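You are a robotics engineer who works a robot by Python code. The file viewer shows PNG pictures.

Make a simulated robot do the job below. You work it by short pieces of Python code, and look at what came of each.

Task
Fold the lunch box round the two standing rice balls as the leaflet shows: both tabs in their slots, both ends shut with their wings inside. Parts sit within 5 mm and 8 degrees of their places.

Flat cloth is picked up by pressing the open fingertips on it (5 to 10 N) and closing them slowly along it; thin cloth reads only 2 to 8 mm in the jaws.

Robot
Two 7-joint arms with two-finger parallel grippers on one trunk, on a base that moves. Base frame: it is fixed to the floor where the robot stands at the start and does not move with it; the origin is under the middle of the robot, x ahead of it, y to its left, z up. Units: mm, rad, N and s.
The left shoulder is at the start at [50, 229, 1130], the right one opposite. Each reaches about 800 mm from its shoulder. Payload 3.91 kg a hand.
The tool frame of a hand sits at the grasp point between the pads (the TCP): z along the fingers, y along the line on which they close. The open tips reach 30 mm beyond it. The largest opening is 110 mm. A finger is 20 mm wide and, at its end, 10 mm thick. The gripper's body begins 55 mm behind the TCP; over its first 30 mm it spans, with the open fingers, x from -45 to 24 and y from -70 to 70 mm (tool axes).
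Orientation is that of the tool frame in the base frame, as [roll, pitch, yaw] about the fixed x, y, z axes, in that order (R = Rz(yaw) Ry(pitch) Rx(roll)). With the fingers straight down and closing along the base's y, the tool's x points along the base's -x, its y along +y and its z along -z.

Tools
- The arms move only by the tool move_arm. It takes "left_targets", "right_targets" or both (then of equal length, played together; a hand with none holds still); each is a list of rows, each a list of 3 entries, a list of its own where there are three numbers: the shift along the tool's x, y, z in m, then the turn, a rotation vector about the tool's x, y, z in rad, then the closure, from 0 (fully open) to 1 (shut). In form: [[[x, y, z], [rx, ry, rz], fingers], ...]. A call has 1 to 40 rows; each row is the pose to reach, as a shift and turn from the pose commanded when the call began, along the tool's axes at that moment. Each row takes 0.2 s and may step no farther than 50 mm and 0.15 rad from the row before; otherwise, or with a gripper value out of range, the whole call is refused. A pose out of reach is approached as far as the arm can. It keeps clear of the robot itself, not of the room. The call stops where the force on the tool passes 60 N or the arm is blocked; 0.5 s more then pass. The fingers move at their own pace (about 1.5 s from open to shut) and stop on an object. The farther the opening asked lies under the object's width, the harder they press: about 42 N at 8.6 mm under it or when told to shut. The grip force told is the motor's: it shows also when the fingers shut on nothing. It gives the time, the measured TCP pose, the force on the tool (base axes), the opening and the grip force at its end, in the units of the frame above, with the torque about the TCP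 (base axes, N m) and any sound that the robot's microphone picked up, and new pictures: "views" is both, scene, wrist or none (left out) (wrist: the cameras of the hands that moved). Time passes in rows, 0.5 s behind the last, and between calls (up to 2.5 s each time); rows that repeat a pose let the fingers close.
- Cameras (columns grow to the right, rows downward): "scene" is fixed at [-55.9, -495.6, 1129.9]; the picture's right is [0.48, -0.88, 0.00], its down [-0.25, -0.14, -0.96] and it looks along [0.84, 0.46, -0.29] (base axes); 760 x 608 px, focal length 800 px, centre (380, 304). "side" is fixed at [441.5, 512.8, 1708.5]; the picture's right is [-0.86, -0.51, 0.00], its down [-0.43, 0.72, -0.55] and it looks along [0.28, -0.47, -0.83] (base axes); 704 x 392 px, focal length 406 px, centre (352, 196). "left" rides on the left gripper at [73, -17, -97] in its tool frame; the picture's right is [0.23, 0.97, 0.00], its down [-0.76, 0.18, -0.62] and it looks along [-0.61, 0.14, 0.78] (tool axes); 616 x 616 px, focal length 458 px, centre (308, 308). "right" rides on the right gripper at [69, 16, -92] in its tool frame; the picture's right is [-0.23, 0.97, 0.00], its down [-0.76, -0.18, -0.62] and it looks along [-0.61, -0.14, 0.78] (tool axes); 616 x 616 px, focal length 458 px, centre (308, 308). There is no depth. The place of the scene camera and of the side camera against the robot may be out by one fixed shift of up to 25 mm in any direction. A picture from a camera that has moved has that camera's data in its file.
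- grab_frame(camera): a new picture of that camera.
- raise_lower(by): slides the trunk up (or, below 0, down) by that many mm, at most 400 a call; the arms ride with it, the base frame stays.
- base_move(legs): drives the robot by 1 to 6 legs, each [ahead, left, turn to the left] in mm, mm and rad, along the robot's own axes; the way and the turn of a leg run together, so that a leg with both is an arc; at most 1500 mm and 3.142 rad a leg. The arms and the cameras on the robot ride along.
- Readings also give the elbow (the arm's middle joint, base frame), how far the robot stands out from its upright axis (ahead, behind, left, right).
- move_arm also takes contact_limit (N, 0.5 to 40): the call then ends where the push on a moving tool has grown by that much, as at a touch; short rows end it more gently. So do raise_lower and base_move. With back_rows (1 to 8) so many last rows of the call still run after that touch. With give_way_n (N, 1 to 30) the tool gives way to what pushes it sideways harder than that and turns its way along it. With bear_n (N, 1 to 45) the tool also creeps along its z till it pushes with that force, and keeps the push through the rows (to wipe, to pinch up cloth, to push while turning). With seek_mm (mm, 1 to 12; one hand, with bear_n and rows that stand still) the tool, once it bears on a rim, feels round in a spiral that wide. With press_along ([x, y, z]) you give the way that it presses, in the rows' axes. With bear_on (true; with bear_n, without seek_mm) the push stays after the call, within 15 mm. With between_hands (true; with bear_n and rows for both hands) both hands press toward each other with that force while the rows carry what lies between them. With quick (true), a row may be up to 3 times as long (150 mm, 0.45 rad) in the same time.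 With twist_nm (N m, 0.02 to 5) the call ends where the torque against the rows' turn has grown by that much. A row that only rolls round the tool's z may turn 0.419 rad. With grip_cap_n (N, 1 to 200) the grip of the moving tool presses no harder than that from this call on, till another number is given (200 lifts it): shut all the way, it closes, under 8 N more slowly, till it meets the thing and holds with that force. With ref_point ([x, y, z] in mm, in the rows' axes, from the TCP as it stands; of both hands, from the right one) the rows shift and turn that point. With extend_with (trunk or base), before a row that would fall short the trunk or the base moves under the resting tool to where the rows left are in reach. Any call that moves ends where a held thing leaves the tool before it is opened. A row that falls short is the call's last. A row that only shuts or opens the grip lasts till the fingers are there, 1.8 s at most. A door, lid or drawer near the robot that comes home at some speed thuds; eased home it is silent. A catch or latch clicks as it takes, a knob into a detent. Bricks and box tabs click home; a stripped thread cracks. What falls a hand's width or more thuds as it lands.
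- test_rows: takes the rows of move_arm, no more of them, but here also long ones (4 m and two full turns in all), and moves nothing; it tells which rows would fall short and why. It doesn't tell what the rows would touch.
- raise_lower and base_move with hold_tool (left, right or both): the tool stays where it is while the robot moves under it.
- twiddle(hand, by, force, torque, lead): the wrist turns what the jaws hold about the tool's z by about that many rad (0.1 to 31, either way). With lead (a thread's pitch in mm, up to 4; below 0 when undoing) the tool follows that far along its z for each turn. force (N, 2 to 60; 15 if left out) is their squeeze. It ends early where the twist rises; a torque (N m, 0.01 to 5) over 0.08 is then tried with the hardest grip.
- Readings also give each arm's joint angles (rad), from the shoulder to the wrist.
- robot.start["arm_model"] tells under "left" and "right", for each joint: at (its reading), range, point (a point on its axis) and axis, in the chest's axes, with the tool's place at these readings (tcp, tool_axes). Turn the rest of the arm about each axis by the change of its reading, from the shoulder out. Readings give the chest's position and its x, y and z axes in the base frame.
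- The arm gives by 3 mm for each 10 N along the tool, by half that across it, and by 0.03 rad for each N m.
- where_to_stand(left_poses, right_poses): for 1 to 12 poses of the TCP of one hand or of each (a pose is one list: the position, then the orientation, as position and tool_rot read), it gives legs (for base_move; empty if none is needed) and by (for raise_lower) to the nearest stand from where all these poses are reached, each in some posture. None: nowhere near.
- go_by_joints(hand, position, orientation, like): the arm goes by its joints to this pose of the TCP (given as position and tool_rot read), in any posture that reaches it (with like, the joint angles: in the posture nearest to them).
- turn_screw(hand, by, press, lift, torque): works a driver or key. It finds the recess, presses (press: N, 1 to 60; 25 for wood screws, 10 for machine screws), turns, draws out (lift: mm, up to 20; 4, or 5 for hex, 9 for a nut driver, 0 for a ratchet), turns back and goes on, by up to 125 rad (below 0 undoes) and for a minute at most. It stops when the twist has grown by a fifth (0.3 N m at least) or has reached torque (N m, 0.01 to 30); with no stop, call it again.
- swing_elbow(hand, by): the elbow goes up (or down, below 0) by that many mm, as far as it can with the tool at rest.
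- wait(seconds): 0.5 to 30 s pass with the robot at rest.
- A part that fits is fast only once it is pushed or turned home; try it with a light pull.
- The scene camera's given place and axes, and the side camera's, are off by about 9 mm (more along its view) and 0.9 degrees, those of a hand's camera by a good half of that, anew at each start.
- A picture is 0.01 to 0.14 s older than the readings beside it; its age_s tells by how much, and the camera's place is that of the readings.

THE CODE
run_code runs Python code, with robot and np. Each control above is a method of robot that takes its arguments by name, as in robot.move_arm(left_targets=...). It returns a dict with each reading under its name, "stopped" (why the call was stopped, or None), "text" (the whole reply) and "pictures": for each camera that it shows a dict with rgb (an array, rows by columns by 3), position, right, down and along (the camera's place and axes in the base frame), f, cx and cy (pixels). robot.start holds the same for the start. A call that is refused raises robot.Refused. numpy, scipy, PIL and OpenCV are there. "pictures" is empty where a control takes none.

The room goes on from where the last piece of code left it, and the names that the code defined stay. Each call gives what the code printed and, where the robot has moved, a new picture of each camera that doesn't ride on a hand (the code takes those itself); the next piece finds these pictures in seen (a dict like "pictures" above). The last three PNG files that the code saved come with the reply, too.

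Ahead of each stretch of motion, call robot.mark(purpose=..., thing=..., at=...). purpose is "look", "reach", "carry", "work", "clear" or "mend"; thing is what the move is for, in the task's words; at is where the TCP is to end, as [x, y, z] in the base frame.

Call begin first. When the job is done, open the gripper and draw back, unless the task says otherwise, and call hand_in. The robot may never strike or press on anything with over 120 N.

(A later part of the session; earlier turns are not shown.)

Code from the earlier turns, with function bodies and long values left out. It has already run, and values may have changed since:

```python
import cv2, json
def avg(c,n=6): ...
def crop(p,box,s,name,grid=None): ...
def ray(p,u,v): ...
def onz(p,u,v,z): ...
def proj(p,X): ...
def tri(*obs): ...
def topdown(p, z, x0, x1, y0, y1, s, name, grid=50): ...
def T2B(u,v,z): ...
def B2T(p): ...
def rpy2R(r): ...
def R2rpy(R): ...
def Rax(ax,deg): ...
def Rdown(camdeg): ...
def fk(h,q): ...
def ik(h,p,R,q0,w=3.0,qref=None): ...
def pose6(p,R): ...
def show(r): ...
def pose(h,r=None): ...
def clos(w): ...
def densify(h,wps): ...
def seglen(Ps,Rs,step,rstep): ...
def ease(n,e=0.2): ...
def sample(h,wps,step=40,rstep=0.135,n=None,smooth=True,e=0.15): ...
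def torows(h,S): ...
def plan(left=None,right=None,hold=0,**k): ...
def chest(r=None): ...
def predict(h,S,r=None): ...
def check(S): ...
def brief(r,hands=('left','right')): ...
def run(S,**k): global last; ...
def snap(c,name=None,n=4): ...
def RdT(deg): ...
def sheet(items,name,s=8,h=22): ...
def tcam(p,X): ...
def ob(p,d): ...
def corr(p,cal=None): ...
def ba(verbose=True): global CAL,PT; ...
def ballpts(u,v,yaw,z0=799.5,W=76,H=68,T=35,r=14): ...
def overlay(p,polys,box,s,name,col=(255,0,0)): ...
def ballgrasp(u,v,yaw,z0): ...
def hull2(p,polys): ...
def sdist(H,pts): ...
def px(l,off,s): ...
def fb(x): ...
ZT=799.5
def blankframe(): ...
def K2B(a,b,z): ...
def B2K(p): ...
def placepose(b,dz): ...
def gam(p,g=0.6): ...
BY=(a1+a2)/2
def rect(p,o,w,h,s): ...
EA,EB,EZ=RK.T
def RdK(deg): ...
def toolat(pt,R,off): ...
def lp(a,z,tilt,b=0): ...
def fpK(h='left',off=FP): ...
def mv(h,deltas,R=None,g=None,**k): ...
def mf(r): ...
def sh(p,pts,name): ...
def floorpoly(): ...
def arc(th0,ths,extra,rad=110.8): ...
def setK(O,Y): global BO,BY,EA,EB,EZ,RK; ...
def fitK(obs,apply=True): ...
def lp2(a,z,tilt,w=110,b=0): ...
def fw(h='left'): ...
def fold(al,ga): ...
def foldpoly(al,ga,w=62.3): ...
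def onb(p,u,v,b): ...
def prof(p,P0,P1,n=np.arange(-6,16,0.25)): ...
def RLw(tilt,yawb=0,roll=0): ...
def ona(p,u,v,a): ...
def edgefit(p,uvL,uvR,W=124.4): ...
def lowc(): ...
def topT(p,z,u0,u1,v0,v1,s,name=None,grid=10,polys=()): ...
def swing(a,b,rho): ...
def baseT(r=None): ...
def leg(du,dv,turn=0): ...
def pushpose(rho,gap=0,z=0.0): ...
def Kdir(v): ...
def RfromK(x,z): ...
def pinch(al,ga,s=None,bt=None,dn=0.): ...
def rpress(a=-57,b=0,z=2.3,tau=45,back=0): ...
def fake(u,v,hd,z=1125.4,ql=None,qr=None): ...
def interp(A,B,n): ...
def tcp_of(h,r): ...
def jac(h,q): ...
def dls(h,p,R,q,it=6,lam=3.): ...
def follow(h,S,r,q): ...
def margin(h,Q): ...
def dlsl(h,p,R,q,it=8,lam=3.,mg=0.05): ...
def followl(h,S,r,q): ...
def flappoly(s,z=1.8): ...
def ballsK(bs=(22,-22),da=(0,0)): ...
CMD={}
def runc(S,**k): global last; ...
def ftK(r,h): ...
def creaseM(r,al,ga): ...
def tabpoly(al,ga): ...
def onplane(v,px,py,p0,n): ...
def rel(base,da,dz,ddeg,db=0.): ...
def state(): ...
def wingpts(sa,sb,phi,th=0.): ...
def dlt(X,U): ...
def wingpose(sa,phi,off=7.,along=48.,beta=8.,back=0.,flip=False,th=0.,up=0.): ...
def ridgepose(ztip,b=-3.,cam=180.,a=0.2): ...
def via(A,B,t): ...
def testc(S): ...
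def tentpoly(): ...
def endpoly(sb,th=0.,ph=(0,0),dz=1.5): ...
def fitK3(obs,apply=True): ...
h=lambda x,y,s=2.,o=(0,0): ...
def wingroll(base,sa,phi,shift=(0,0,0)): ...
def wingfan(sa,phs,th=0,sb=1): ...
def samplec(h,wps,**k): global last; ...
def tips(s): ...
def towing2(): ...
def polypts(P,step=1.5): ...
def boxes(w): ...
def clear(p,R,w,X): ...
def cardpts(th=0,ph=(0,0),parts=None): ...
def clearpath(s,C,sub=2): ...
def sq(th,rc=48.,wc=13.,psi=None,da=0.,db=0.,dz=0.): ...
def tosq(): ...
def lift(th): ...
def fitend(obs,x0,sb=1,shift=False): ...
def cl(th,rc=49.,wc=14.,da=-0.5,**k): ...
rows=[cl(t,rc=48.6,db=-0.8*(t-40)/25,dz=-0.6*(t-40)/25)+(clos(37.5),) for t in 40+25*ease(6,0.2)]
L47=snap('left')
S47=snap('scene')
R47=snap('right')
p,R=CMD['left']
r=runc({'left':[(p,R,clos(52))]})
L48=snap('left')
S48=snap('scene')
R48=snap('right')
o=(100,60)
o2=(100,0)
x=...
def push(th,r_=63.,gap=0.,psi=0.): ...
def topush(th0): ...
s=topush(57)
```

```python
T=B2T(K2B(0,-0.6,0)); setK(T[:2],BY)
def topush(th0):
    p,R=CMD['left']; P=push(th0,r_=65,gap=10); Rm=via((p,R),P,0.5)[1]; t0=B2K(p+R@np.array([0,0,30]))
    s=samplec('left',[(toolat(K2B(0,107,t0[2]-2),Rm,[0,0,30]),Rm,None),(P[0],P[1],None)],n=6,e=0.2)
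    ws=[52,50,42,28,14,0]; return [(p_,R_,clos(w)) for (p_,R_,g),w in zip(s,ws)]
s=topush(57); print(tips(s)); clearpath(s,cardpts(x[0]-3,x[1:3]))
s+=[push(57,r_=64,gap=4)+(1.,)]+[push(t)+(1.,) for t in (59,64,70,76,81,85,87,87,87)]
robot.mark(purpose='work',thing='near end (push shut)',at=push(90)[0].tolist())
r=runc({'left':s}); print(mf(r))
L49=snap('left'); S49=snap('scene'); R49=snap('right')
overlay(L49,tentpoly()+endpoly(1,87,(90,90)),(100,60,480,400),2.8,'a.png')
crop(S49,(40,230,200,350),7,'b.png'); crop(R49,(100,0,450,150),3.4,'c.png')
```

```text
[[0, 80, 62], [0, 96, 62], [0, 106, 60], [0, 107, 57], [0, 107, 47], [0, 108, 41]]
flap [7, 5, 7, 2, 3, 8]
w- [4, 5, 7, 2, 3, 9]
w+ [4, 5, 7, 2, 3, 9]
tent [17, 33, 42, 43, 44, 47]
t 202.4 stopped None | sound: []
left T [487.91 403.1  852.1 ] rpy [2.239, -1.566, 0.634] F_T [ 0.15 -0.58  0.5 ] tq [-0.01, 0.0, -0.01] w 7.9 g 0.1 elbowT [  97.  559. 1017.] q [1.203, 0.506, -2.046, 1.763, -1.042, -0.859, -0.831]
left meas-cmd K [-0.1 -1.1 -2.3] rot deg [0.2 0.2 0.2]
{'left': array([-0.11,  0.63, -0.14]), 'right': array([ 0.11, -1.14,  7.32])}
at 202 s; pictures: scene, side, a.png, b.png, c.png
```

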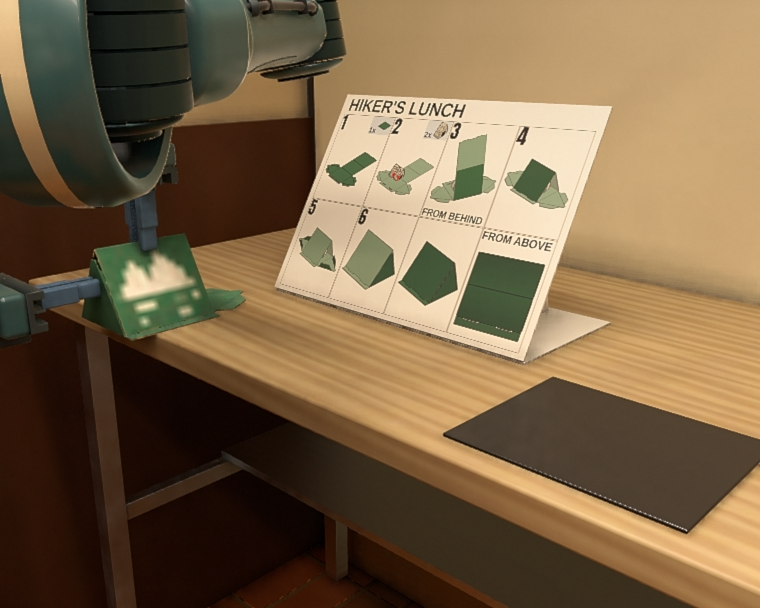

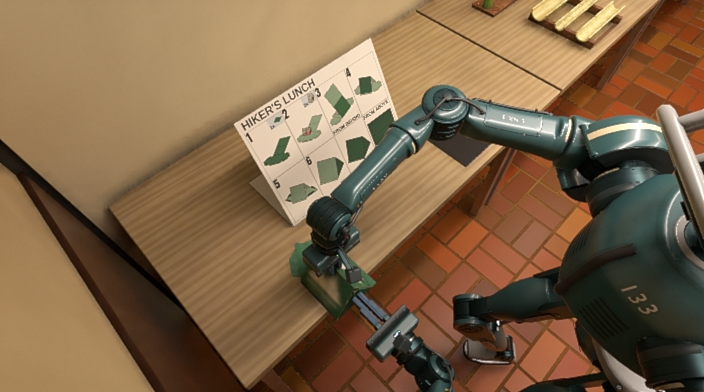

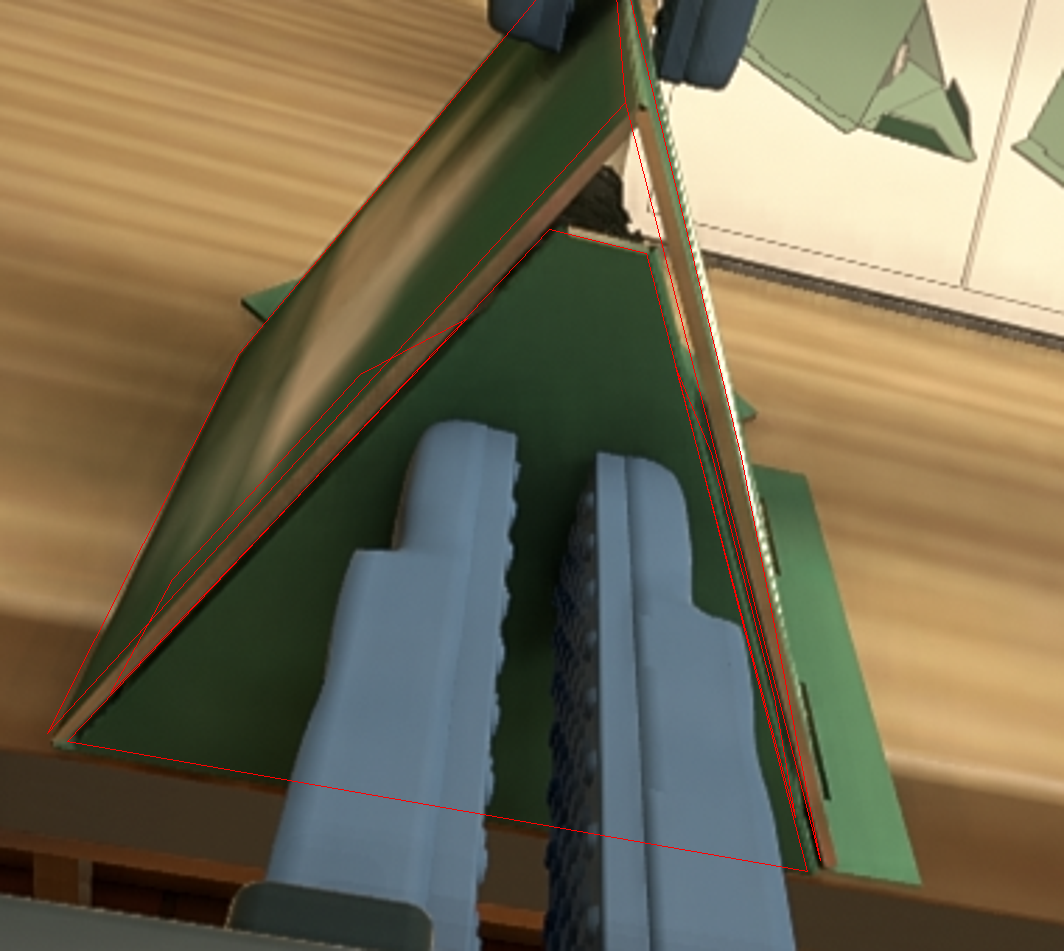

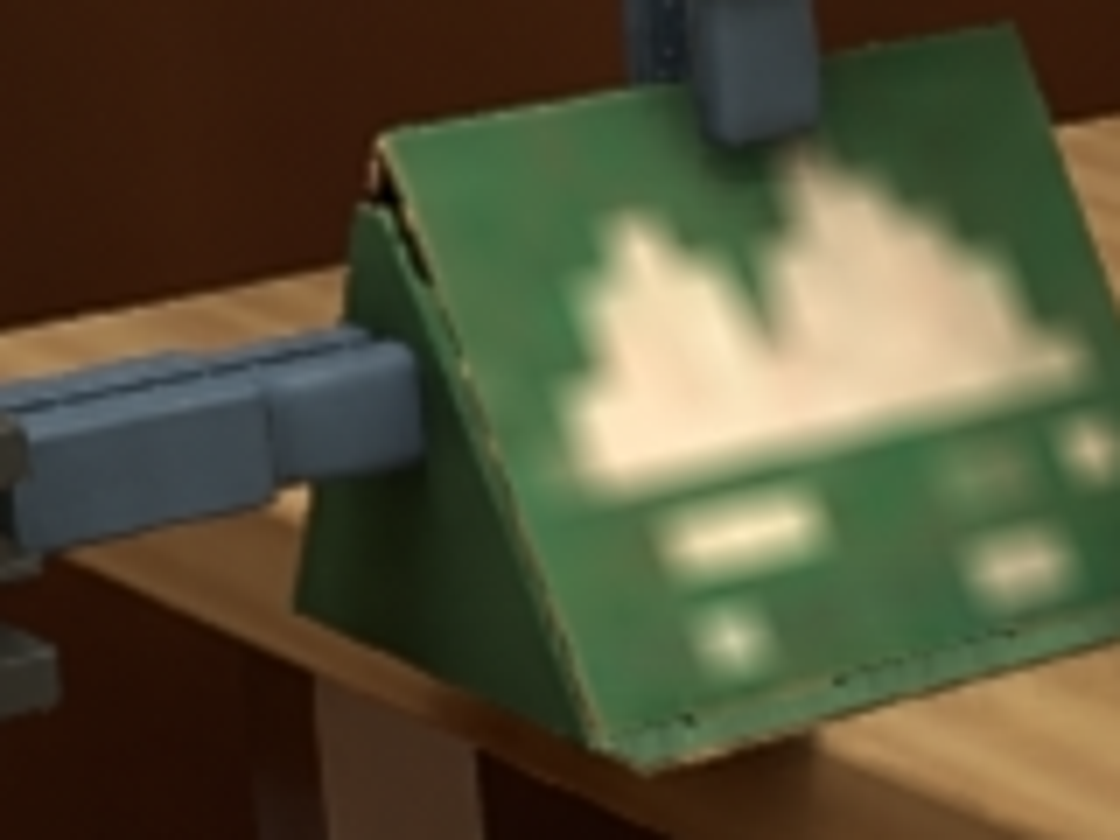

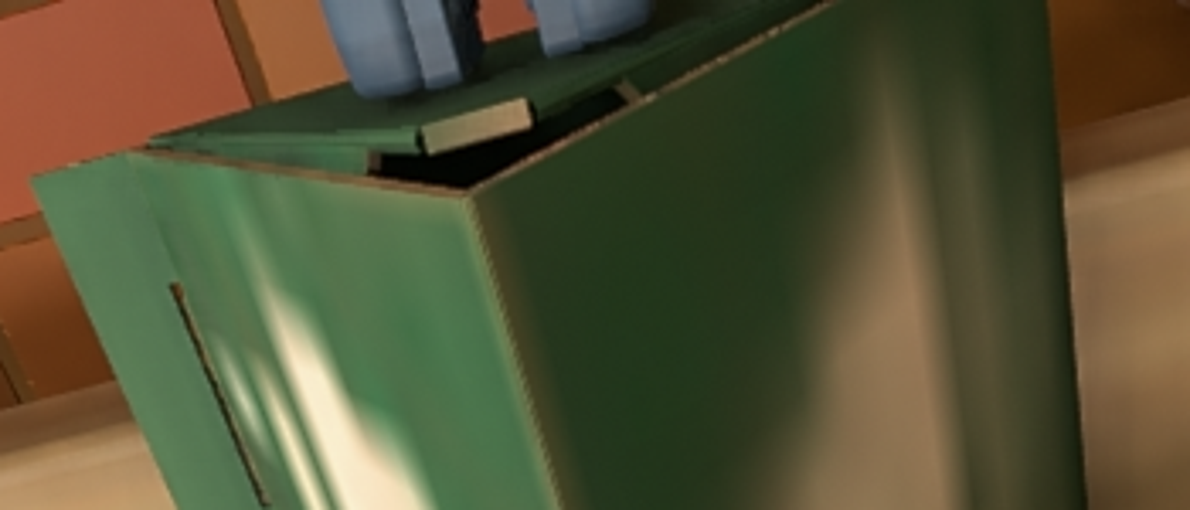

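```python
def endangle(v,tipuv,apexuv):
    c=corr(v); A=B2K(onz(c,*apexuv,ZT+99.3)); Tp=B2K(onz(c,*tipuv,ZT+86.4)); d=Tp[1]-A[1]-0.7
    print('apex',A.round(1),'tip',Tp.round(1),'angle %.1f'%(90-np.degrees(np.arcsin(d/85)))); return A
o2=(100,0)
endangle(R49,h(476,130,3.4,o2),h(468,197,3.4,o2))
p,R=CMD['left']
rows=[(p-EB*d,R,1.) for d in (2.5,5,6.5,6.5,6.5)]
r=runc({'left':rows}); print(mf(r))
R50=snap('right'); S50=snap('scene'); crop(R50,(150,0,350,100),6,'c.png',grid=10); crop(S50,(40,230,200,350),7,'b.png')
```

```text
apex [ 1.2 62.8 99.3] tip [ 0.9 65.1 86.4] angle 88.9
t 203.7 stopped None | sound: []
left T [493.76 402.45 852.9 ] rpy [2.182, -1.567, 0.689] F_T [-0.22 -0.37  0.8 ] tq [0.0, -0.01, 0.03] w 0.0 g 0.0 elbowT [ 101.  561. 1014.] q [1.203, 0.49, -2.037, 1.742, -1.038, -0.85, -0.827]
left meas-cmd K [-0.6 -0.4 -1.5] rot deg [0.1 0.2 0.1]
{'left': array([0.04, 0.08, 0.22]), 'right': array([ 0.21, -1.48,  7.25])}
at 204 s; pictures: scene, side, c.png, b.png
```

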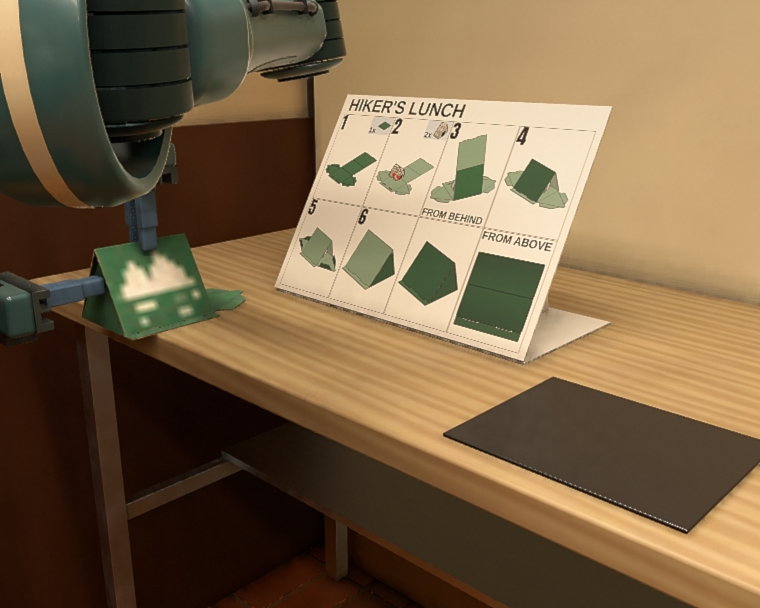

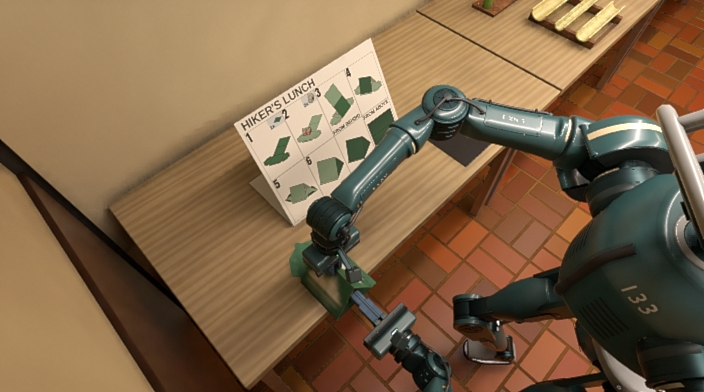

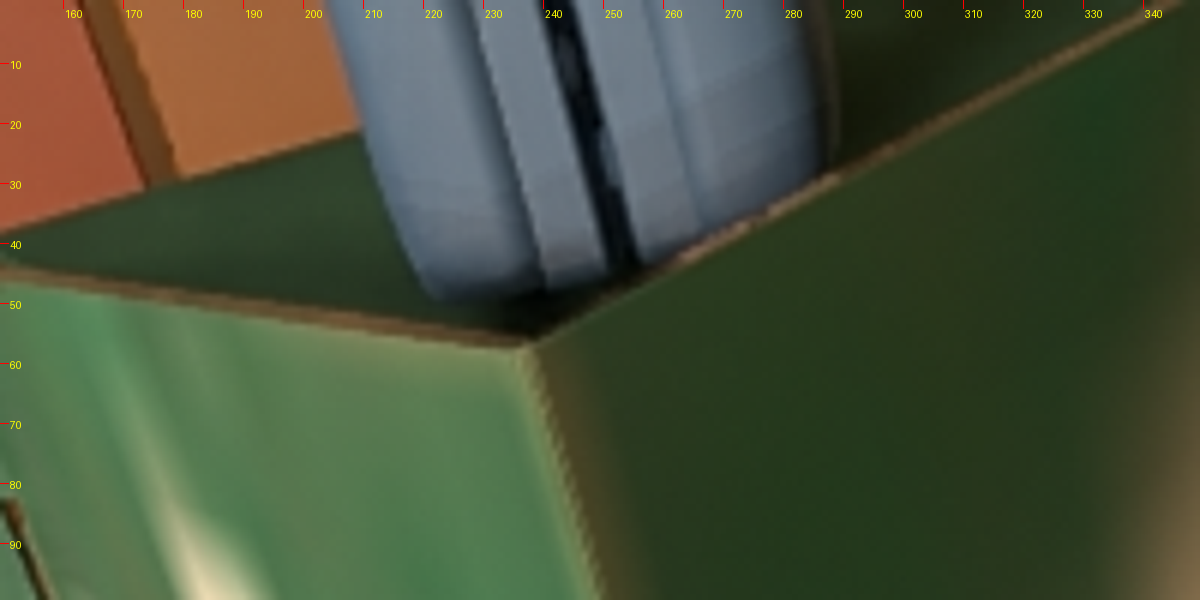

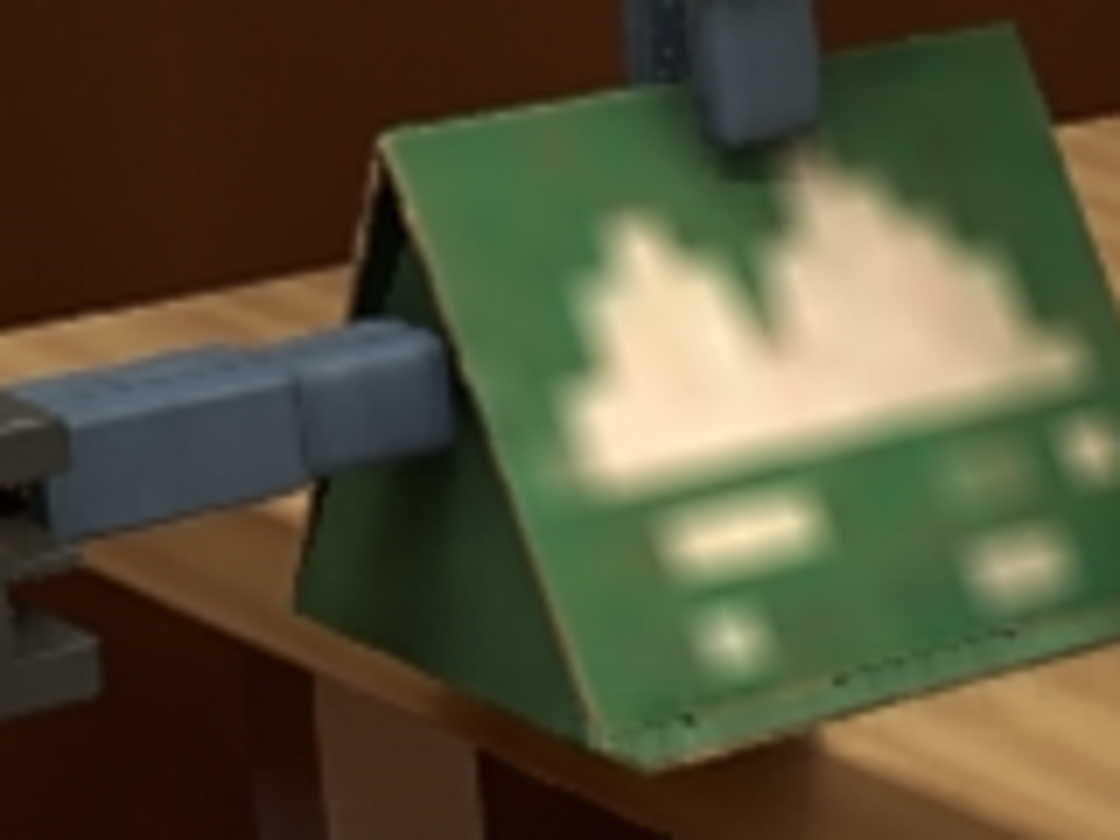

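```python
p,R=CMD['left']
robot.mark(purpose='clear',thing='near end',at=(p+EB*22).tolist())
r=runc({'left':[(p+EB*d,R,1.) for d in (2,5,9,15,22)]})
R51=snap('right'); S51=snap('scene'); L51=snap('left'); crop(R51,(150,0,350,100),6,'c.png',grid=10); crop(S51,(40,230,200,350),7,'b.png'); crop(L51,(100,60,480,400),2.8,'a.png')
```

```text
t 205.2 stopped None | sound: []
left T [471.2  403.02 854.2 ] rpy [2.292, -1.568, 0.579] F_T [-0.44  0.09 -0.3 ] tq [0.01, 0.03, 0.03] w 0.0 g 0.1 elbowT [  86.  565. 1014.] q [1.194, 0.548, -2.051, 1.812, -1.061, -0.869, -0.845]
left meas-cmd K [-0.5  0.1 -0.2] rot deg [0.1 0.1 0.1]
at 205 s; pictures: scene, side, c.png, b.png, a.png
```

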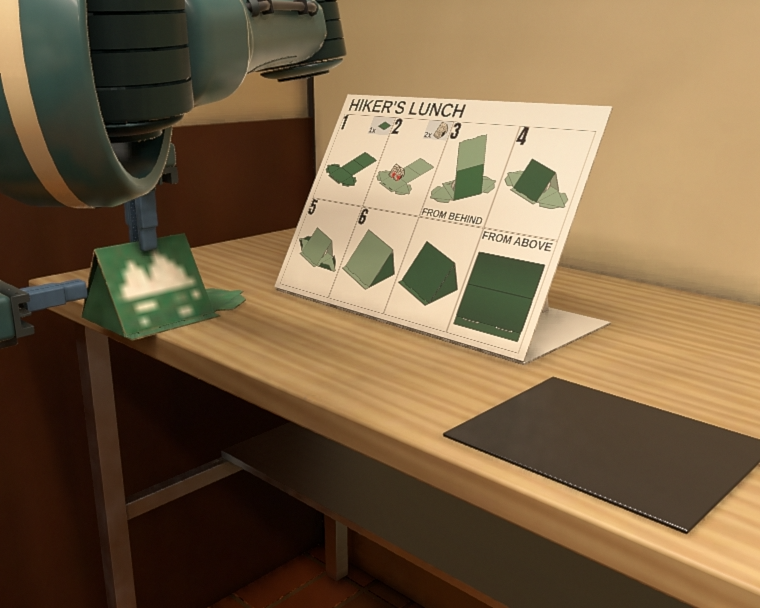

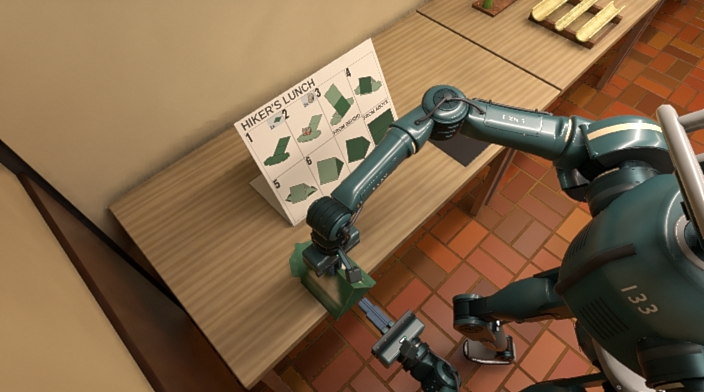

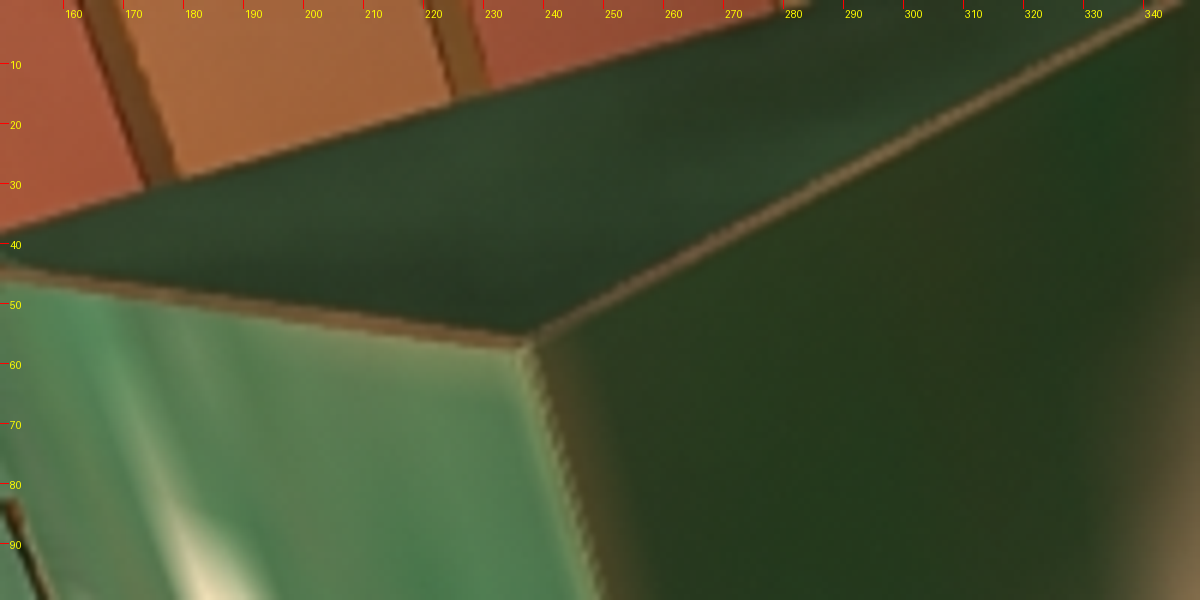

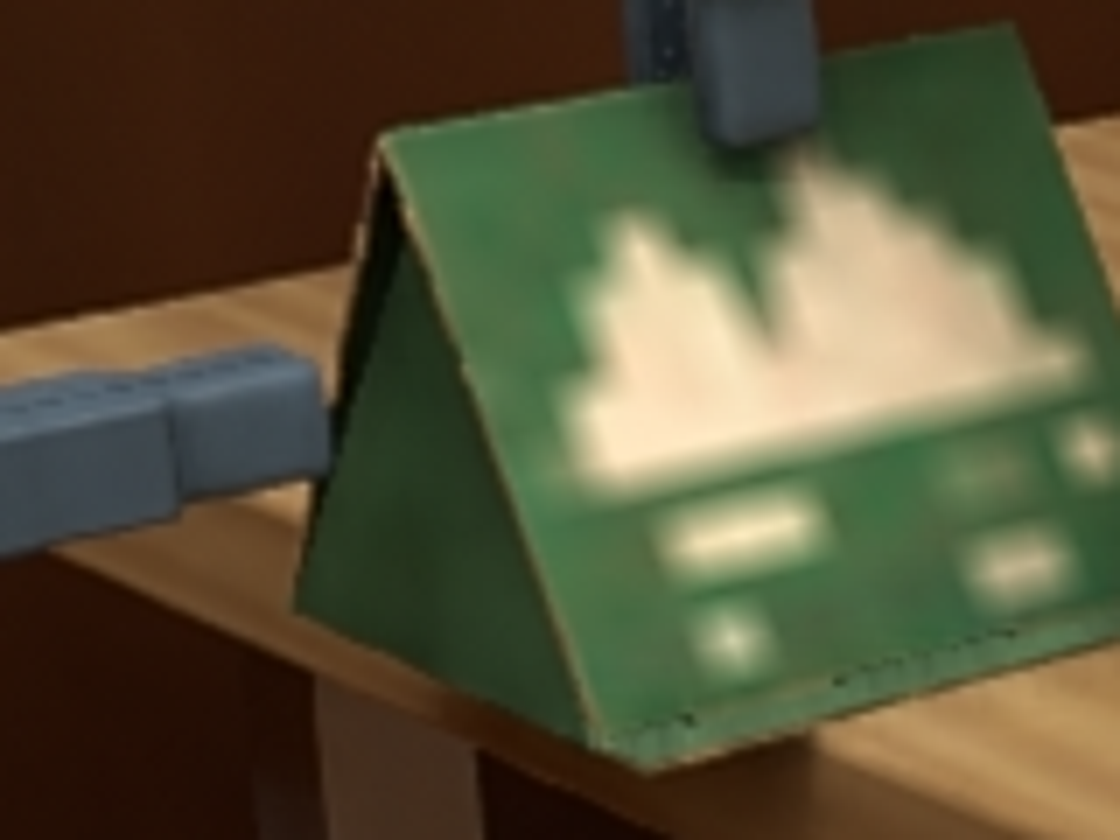

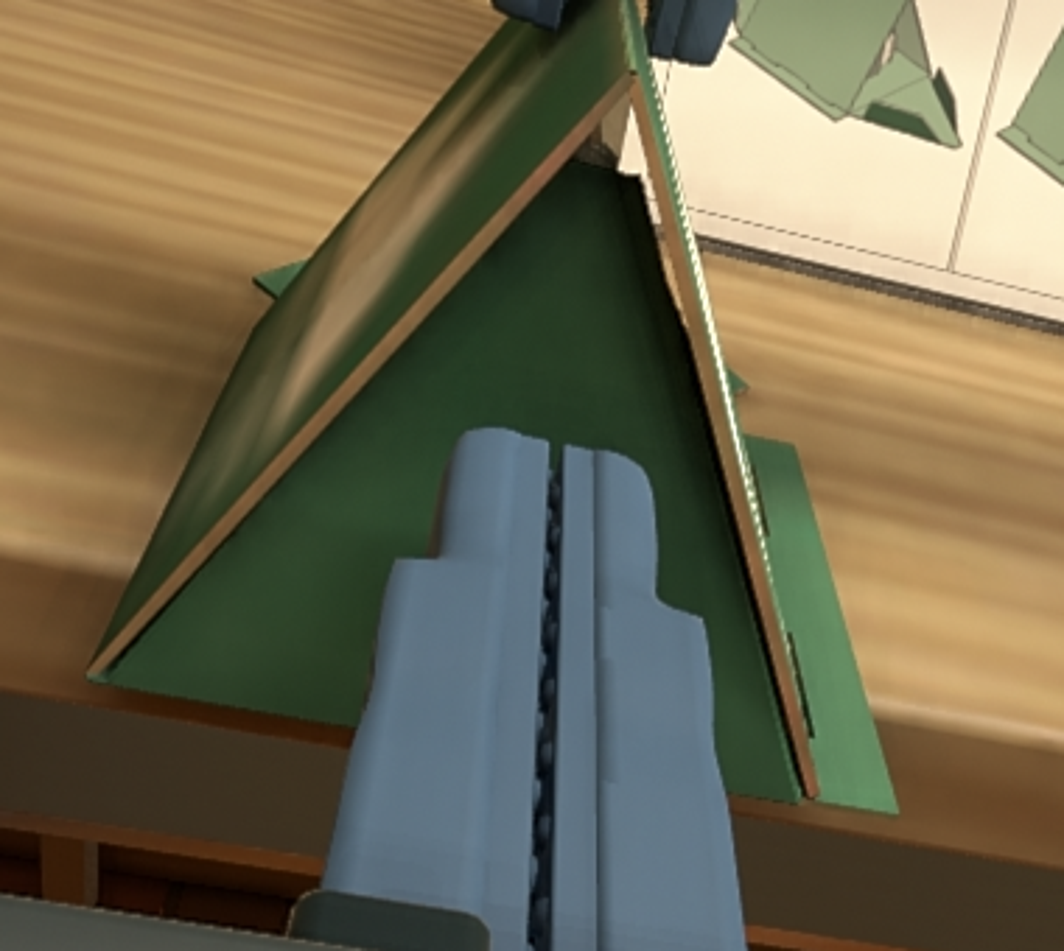

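```python
def flapface(th,sb=1,w=-0.85):
    t=np.radians(th); return [K2B(a,sb*(63+r_*np.cos(t)-w*np.sin(t)),1.5+r_*np.sin(t)+w*np.cos(t)) for a,r_ in [(53.5,0),(5,85),(-5,85),(-53.5,0)]]
def enhance(v,g=0.55):
    q=dict(v); q['rgb']=(255*(v['rgb']/255.)**g).astype(np.uint8); return q
S51b=snap('scene',n=16); L51b=snap('left',n=12)
crop(enhance(S51b),(76,240,126,325),11,'b.png',grid=5); crop(enhance(S49),(76,240,126,325),11,'c.png',grid=5)
crop(enhance(L51b),(270,70,380,190),8,'a.png',grid=5)
c=corr(S51b)
for th in (88,90,93,96,99): print(th,proj(c,np.array(flapface(th))).round(1).tolist())
print(proj(c,np.array([K2B(0.2,62.3,99.3),K2B(57,62.3,1.5),K2B(-69.9,62.5,1.5)])).round(1).tolist())
c=corr(L51b)
for th in (90,93,96,99): print(th,proj(c,np.array(flapface(th))).round(1).tolist())
print(proj(c,np.array([K2B(0.2,62.3,96.8),K2B(57,62.3,1.5),K2B(-69.9,62.5,2.3)])).round(1).tolist())
```

```text
88 [[82.1, 315.9], [90.4, 258.2], [94.4, 259.6], [124.2, 335.5]]
90 [[82.1, 315.9], [92.7, 257.7], [96.7, 259.1], [124.2, 335.5]]
93 [[82.1, 315.9], [96.2, 257.1], [100.2, 258.5], [124.2, 335.5]]
96 [[82.1, 315.9], [99.7, 256.7], [103.7, 258.1], [124.2, 335.5]]
99 [[82.1, 315.8], [103.1, 256.5], [107.1, 257.9], [124.2, 335.4]]
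[[94.7, 247.8], [81.9, 315.0], [132.2, 338.5]]
90 [[136.7, 300.7], [298.7, 120.0], [329.8, 127.7], [385.0, 345.9]]
93 [[136.7, 300.6], [298.9, 115.9], [329.3, 123.6], [385.0, 345.8]]
96 [[136.7, 300.5], [299.0, 112.8], [328.6, 120.3], [385.1, 345.8]]
99 [[136.7, 300.5], [298.9, 110.6], [327.7, 117.9], [385.1, 345.7]]
[[322.0, 87.8], [129.0, 296.8], [419.9, 348.9]]
at 205 s; pictures: b.png, c.png, a.png
```

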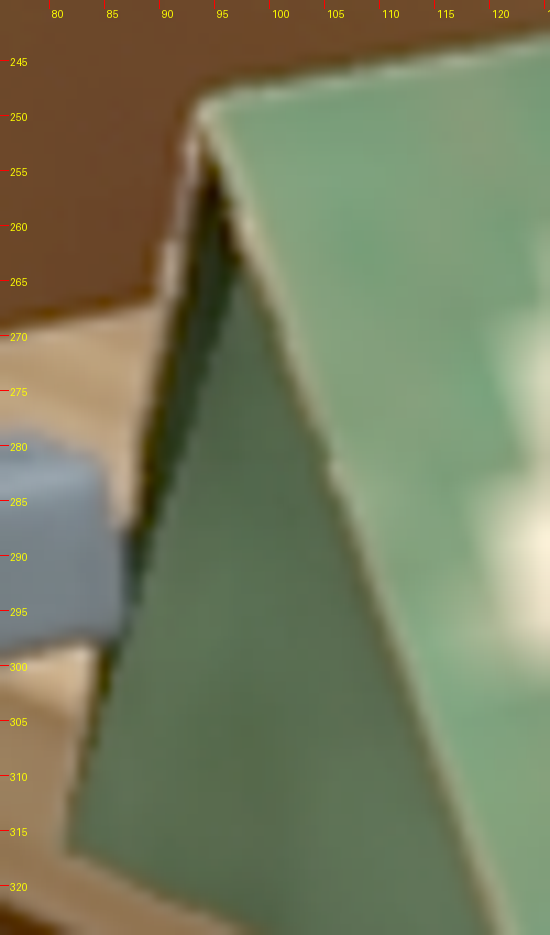

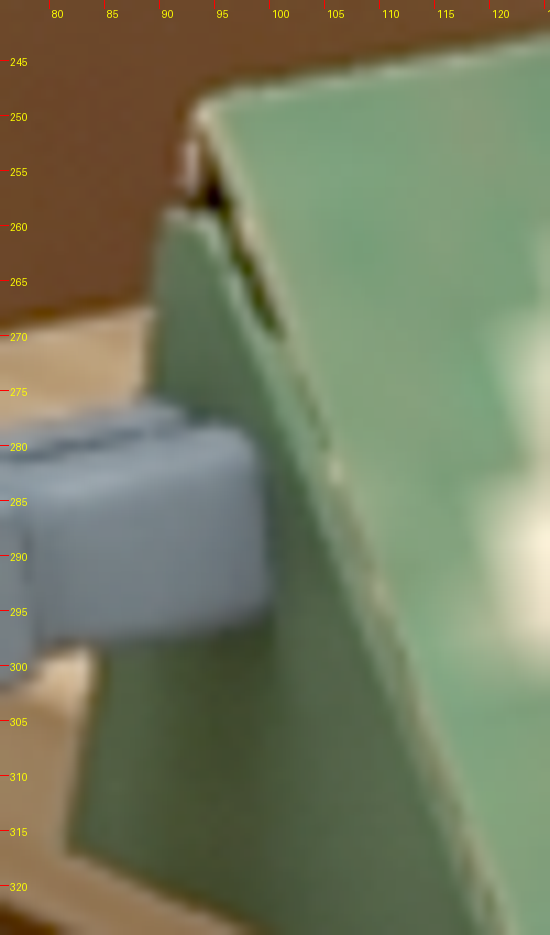

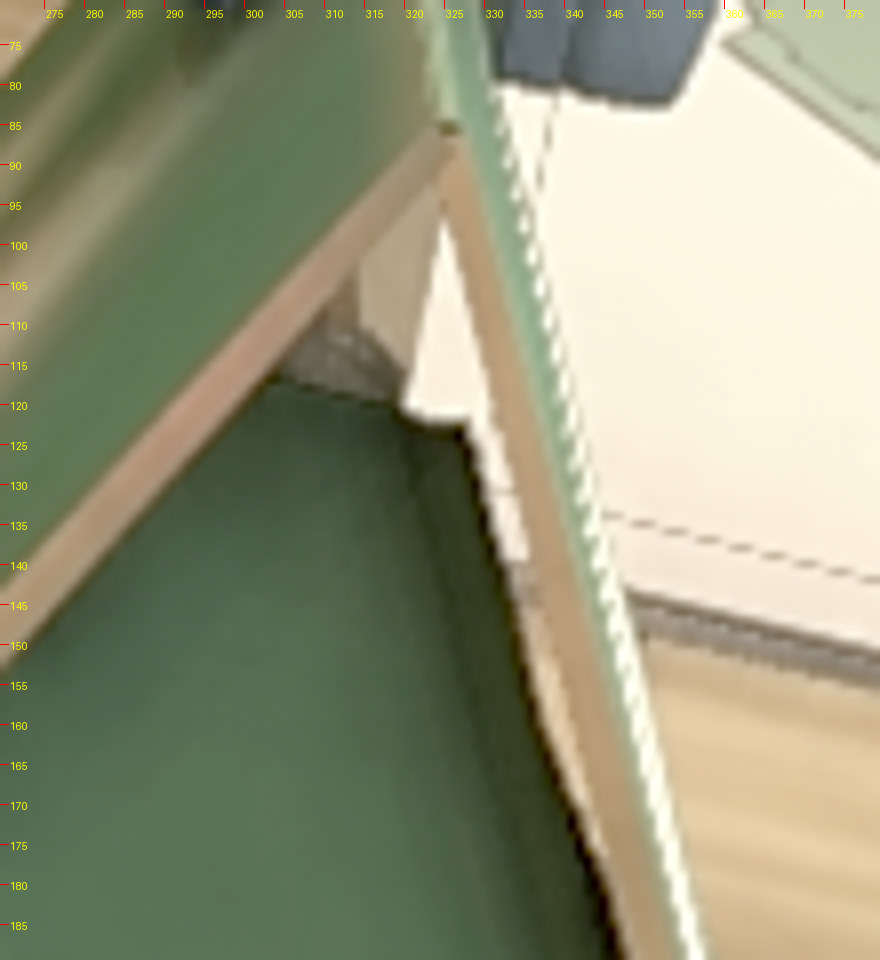

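```python
r=robot.wait(seconds=12); last=r; brief(r)
S52=snap('scene',n=16); L52=snap('left',n=12); R52=snap('right',n=8)
def edgex(v,rows,x0,x1):
    g=cv2.GaussianBlur(v['rgb'][...,1].astype(float),(0,0),0.6); out=[]
    for y in rows:
        seg=g[y,x0(y):x1(y)]; i=seg.argmin(); lo=seg[i]; hi=seg[min(len(seg)-1,i+4)]; m=(lo+hi)/2; j=i+np.argmax(seg[i:]>m); out.append(x0(y)+j-1+(m-seg[j-1])/(seg[j]-seg[j-1]))
    return np.array(out)
rows=range(268,279)
for v in (S50,S51,S51b,S52): print(edgex(v,rows,lambda y:int(90-(y-268)*0.2),lambda y:int(99-(y-268)*0.2)).mean().round(2))
crop(enhance(S52),(76,240,126,325),11,'b.png',grid=5); crop(enhance(L52),(270,70,380,190),8,'a.png',grid=5)
```

```text
t 217.2 stopped None | sound: []
left T [471.47 403.19 854.3 ] rpy [2.195, -1.567, 0.678] F_T [-0.37  0.22 -0.3 ] tq [-0.01, 0.02, -0.04] w 0.0 g 0.1 elbowT [  86.  565. 1014.] q [1.194, 0.548, -2.051, 1.81, -1.061, -0.869, -0.845]
right T [585.94 401.08 919.6 ] rpy [3.139, 0.009, 2.871] F_T [ 1.58 -0.52  7.7 ] tq [-0.01, 0.0, 0.01] w 12.2 g 4.3 elbowT [ 585.  102. 1140.] q [1.644, 0.312, -1.752, 1.215, -1.457, 1.447, -1.482]
94.49
94.5
94.48
94.34
at 217 s; pictures: scene, side, b.png, a.png
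```

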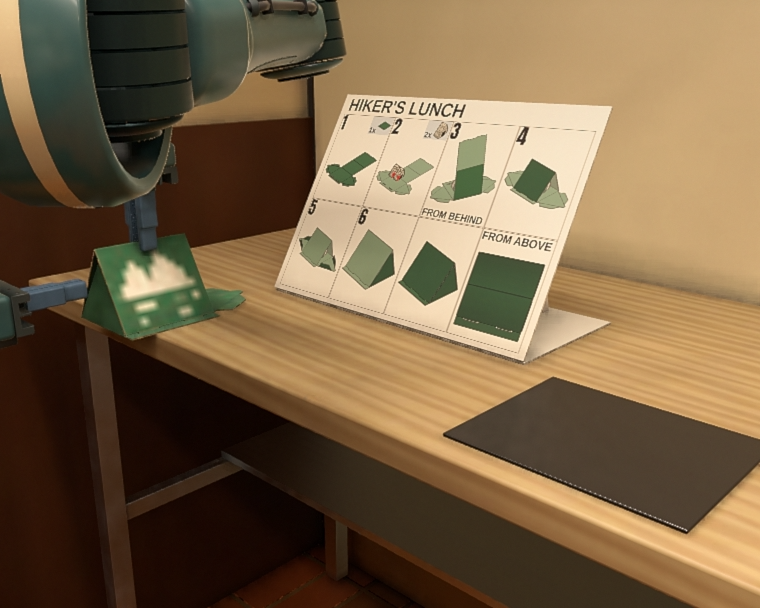

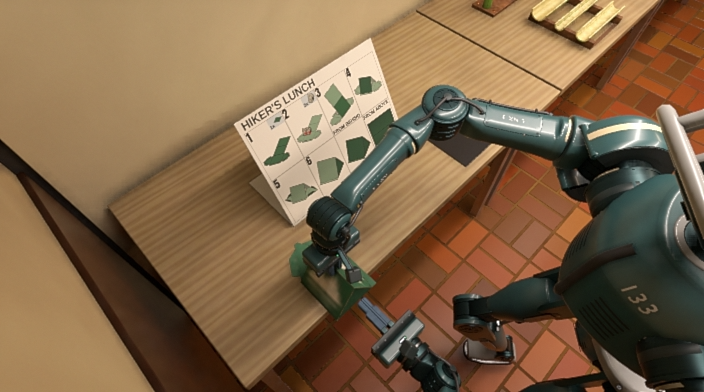

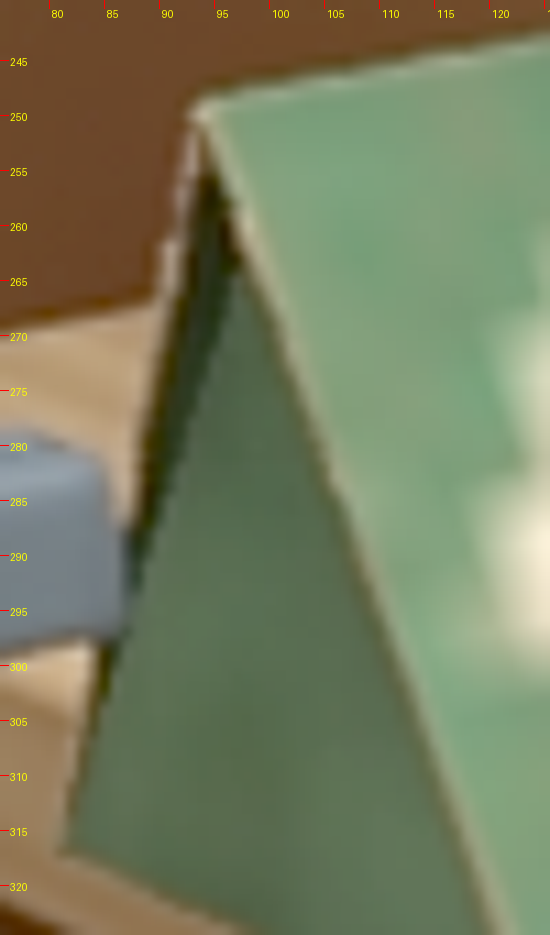

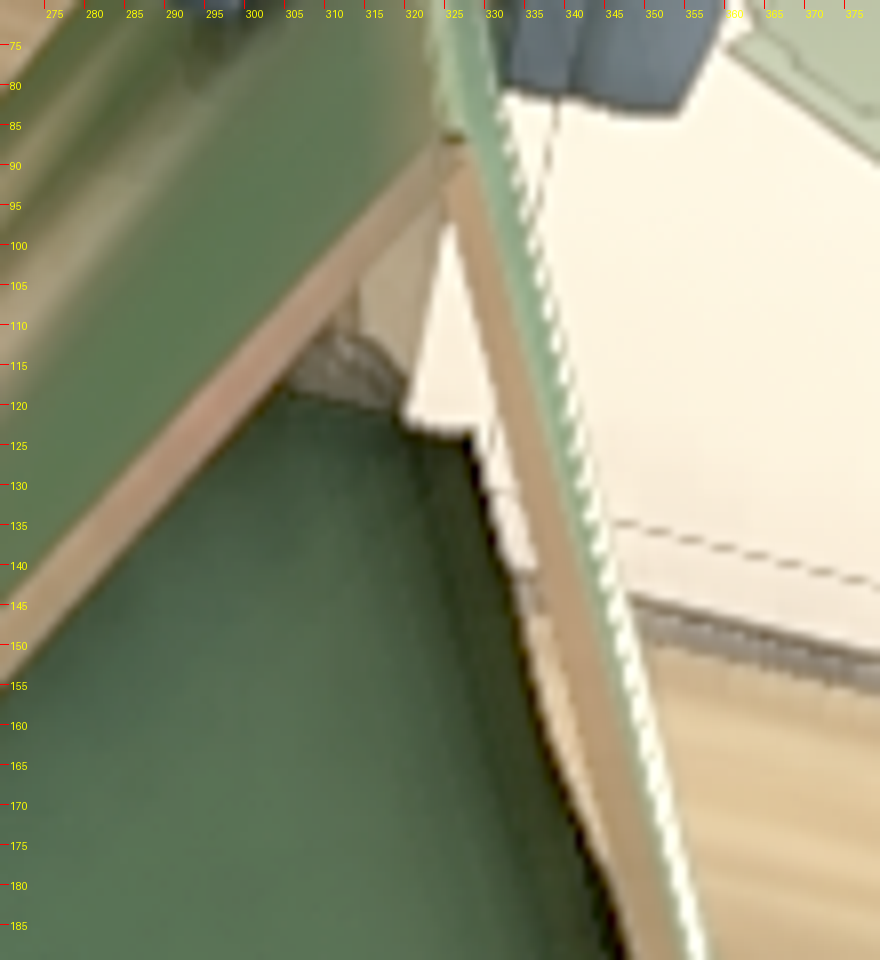

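```python
pR,RR=pose('right'); print(B2K(pR)-[0,0,30])
CMD['right']=(pR-EZ*2.6,RR); a0=B2K(pR)[0]; a0=0.5*(a0+0.3)
def low(z,w): return ridgepose(z,b=-1.,a=a0)+(clos(w),)
rows=[low(95,22),low(94,36),low(88,50),low(78,64),low(66,78),low(53,88),low(41,92),low(32,92),low(28,92)]
X=cardpts(0)['tent']; print([round(clear(p,R,110*(1-rows[max(0,i-2)][2]) if i>1 else 12,X)) for i,(p,R,g) in enumerate(rows)])
testc({'right':rows})
```

```text
[-0.26 -1.98 90.1 ]
[2, 2, 3, 4, 4, 4, 4, 4, 3]
test: every row is in reach [9]
at 217 s; pictures: scene, side
```

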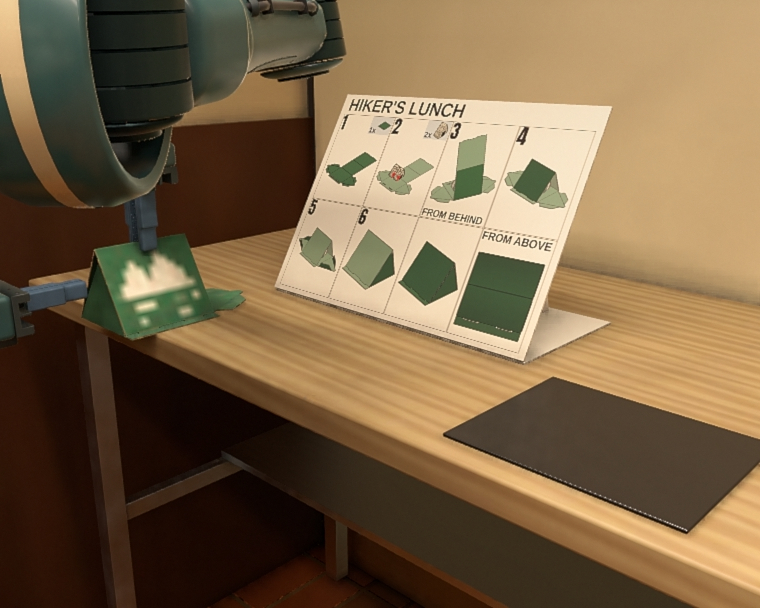

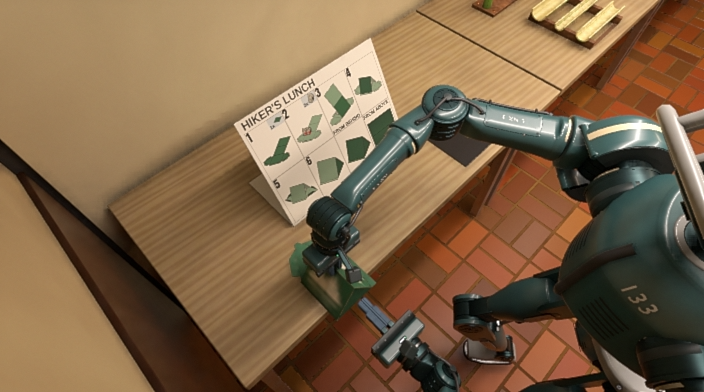

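```python
robot.mark(purpose='mend',thing='lunch box (take it low on both walls, to ease the over-pushed end)',at=rows[-1][0].tolist())
rows=[(p,R,clos(92)) for p,R,g in rows]
r=runc({'right':rows}); print(B2K(pose('right')[0])-[0,0,30])
S53=snap('scene',n=16); L53=snap('left',n=12)
def eangle(v):
    "flap's far edge against the wall's edge in the scene picture"
    return edgex(v,range(268,279),lambda y:int(90-(y-268)*0.2),lambda y:int(99-(y-268)*0.2)).mean().round(2)
print(eangle(S53))
crop(enhance(S53),(76,240,126,325),11,'b.png',grid=5); crop(L53,(100,60,480,400),2.8,'a.png')
```

```text
t 219.3 stopped None | sound: []
right T [584.24 401.68 854.7 ] rpy [-3.136, -0.006, 2.874] F_T [-0.41 -0.   -0.4 ] tq [-0.01, -0.01, 0.02] w 92.5 g 0.0 elbowT [ 582.  110. 1104.] q [1.534, 0.291, -1.787, 1.171, -1.508, 1.354, -1.496]
right meas-cmd K [ 0.3  0.7 -2.8] rot deg [0.3 0.3 0.2]
[ 0.3  -0.27 25.2 ]
94.31
at 219 s; pictures: scene, side, b.png, a.png
```

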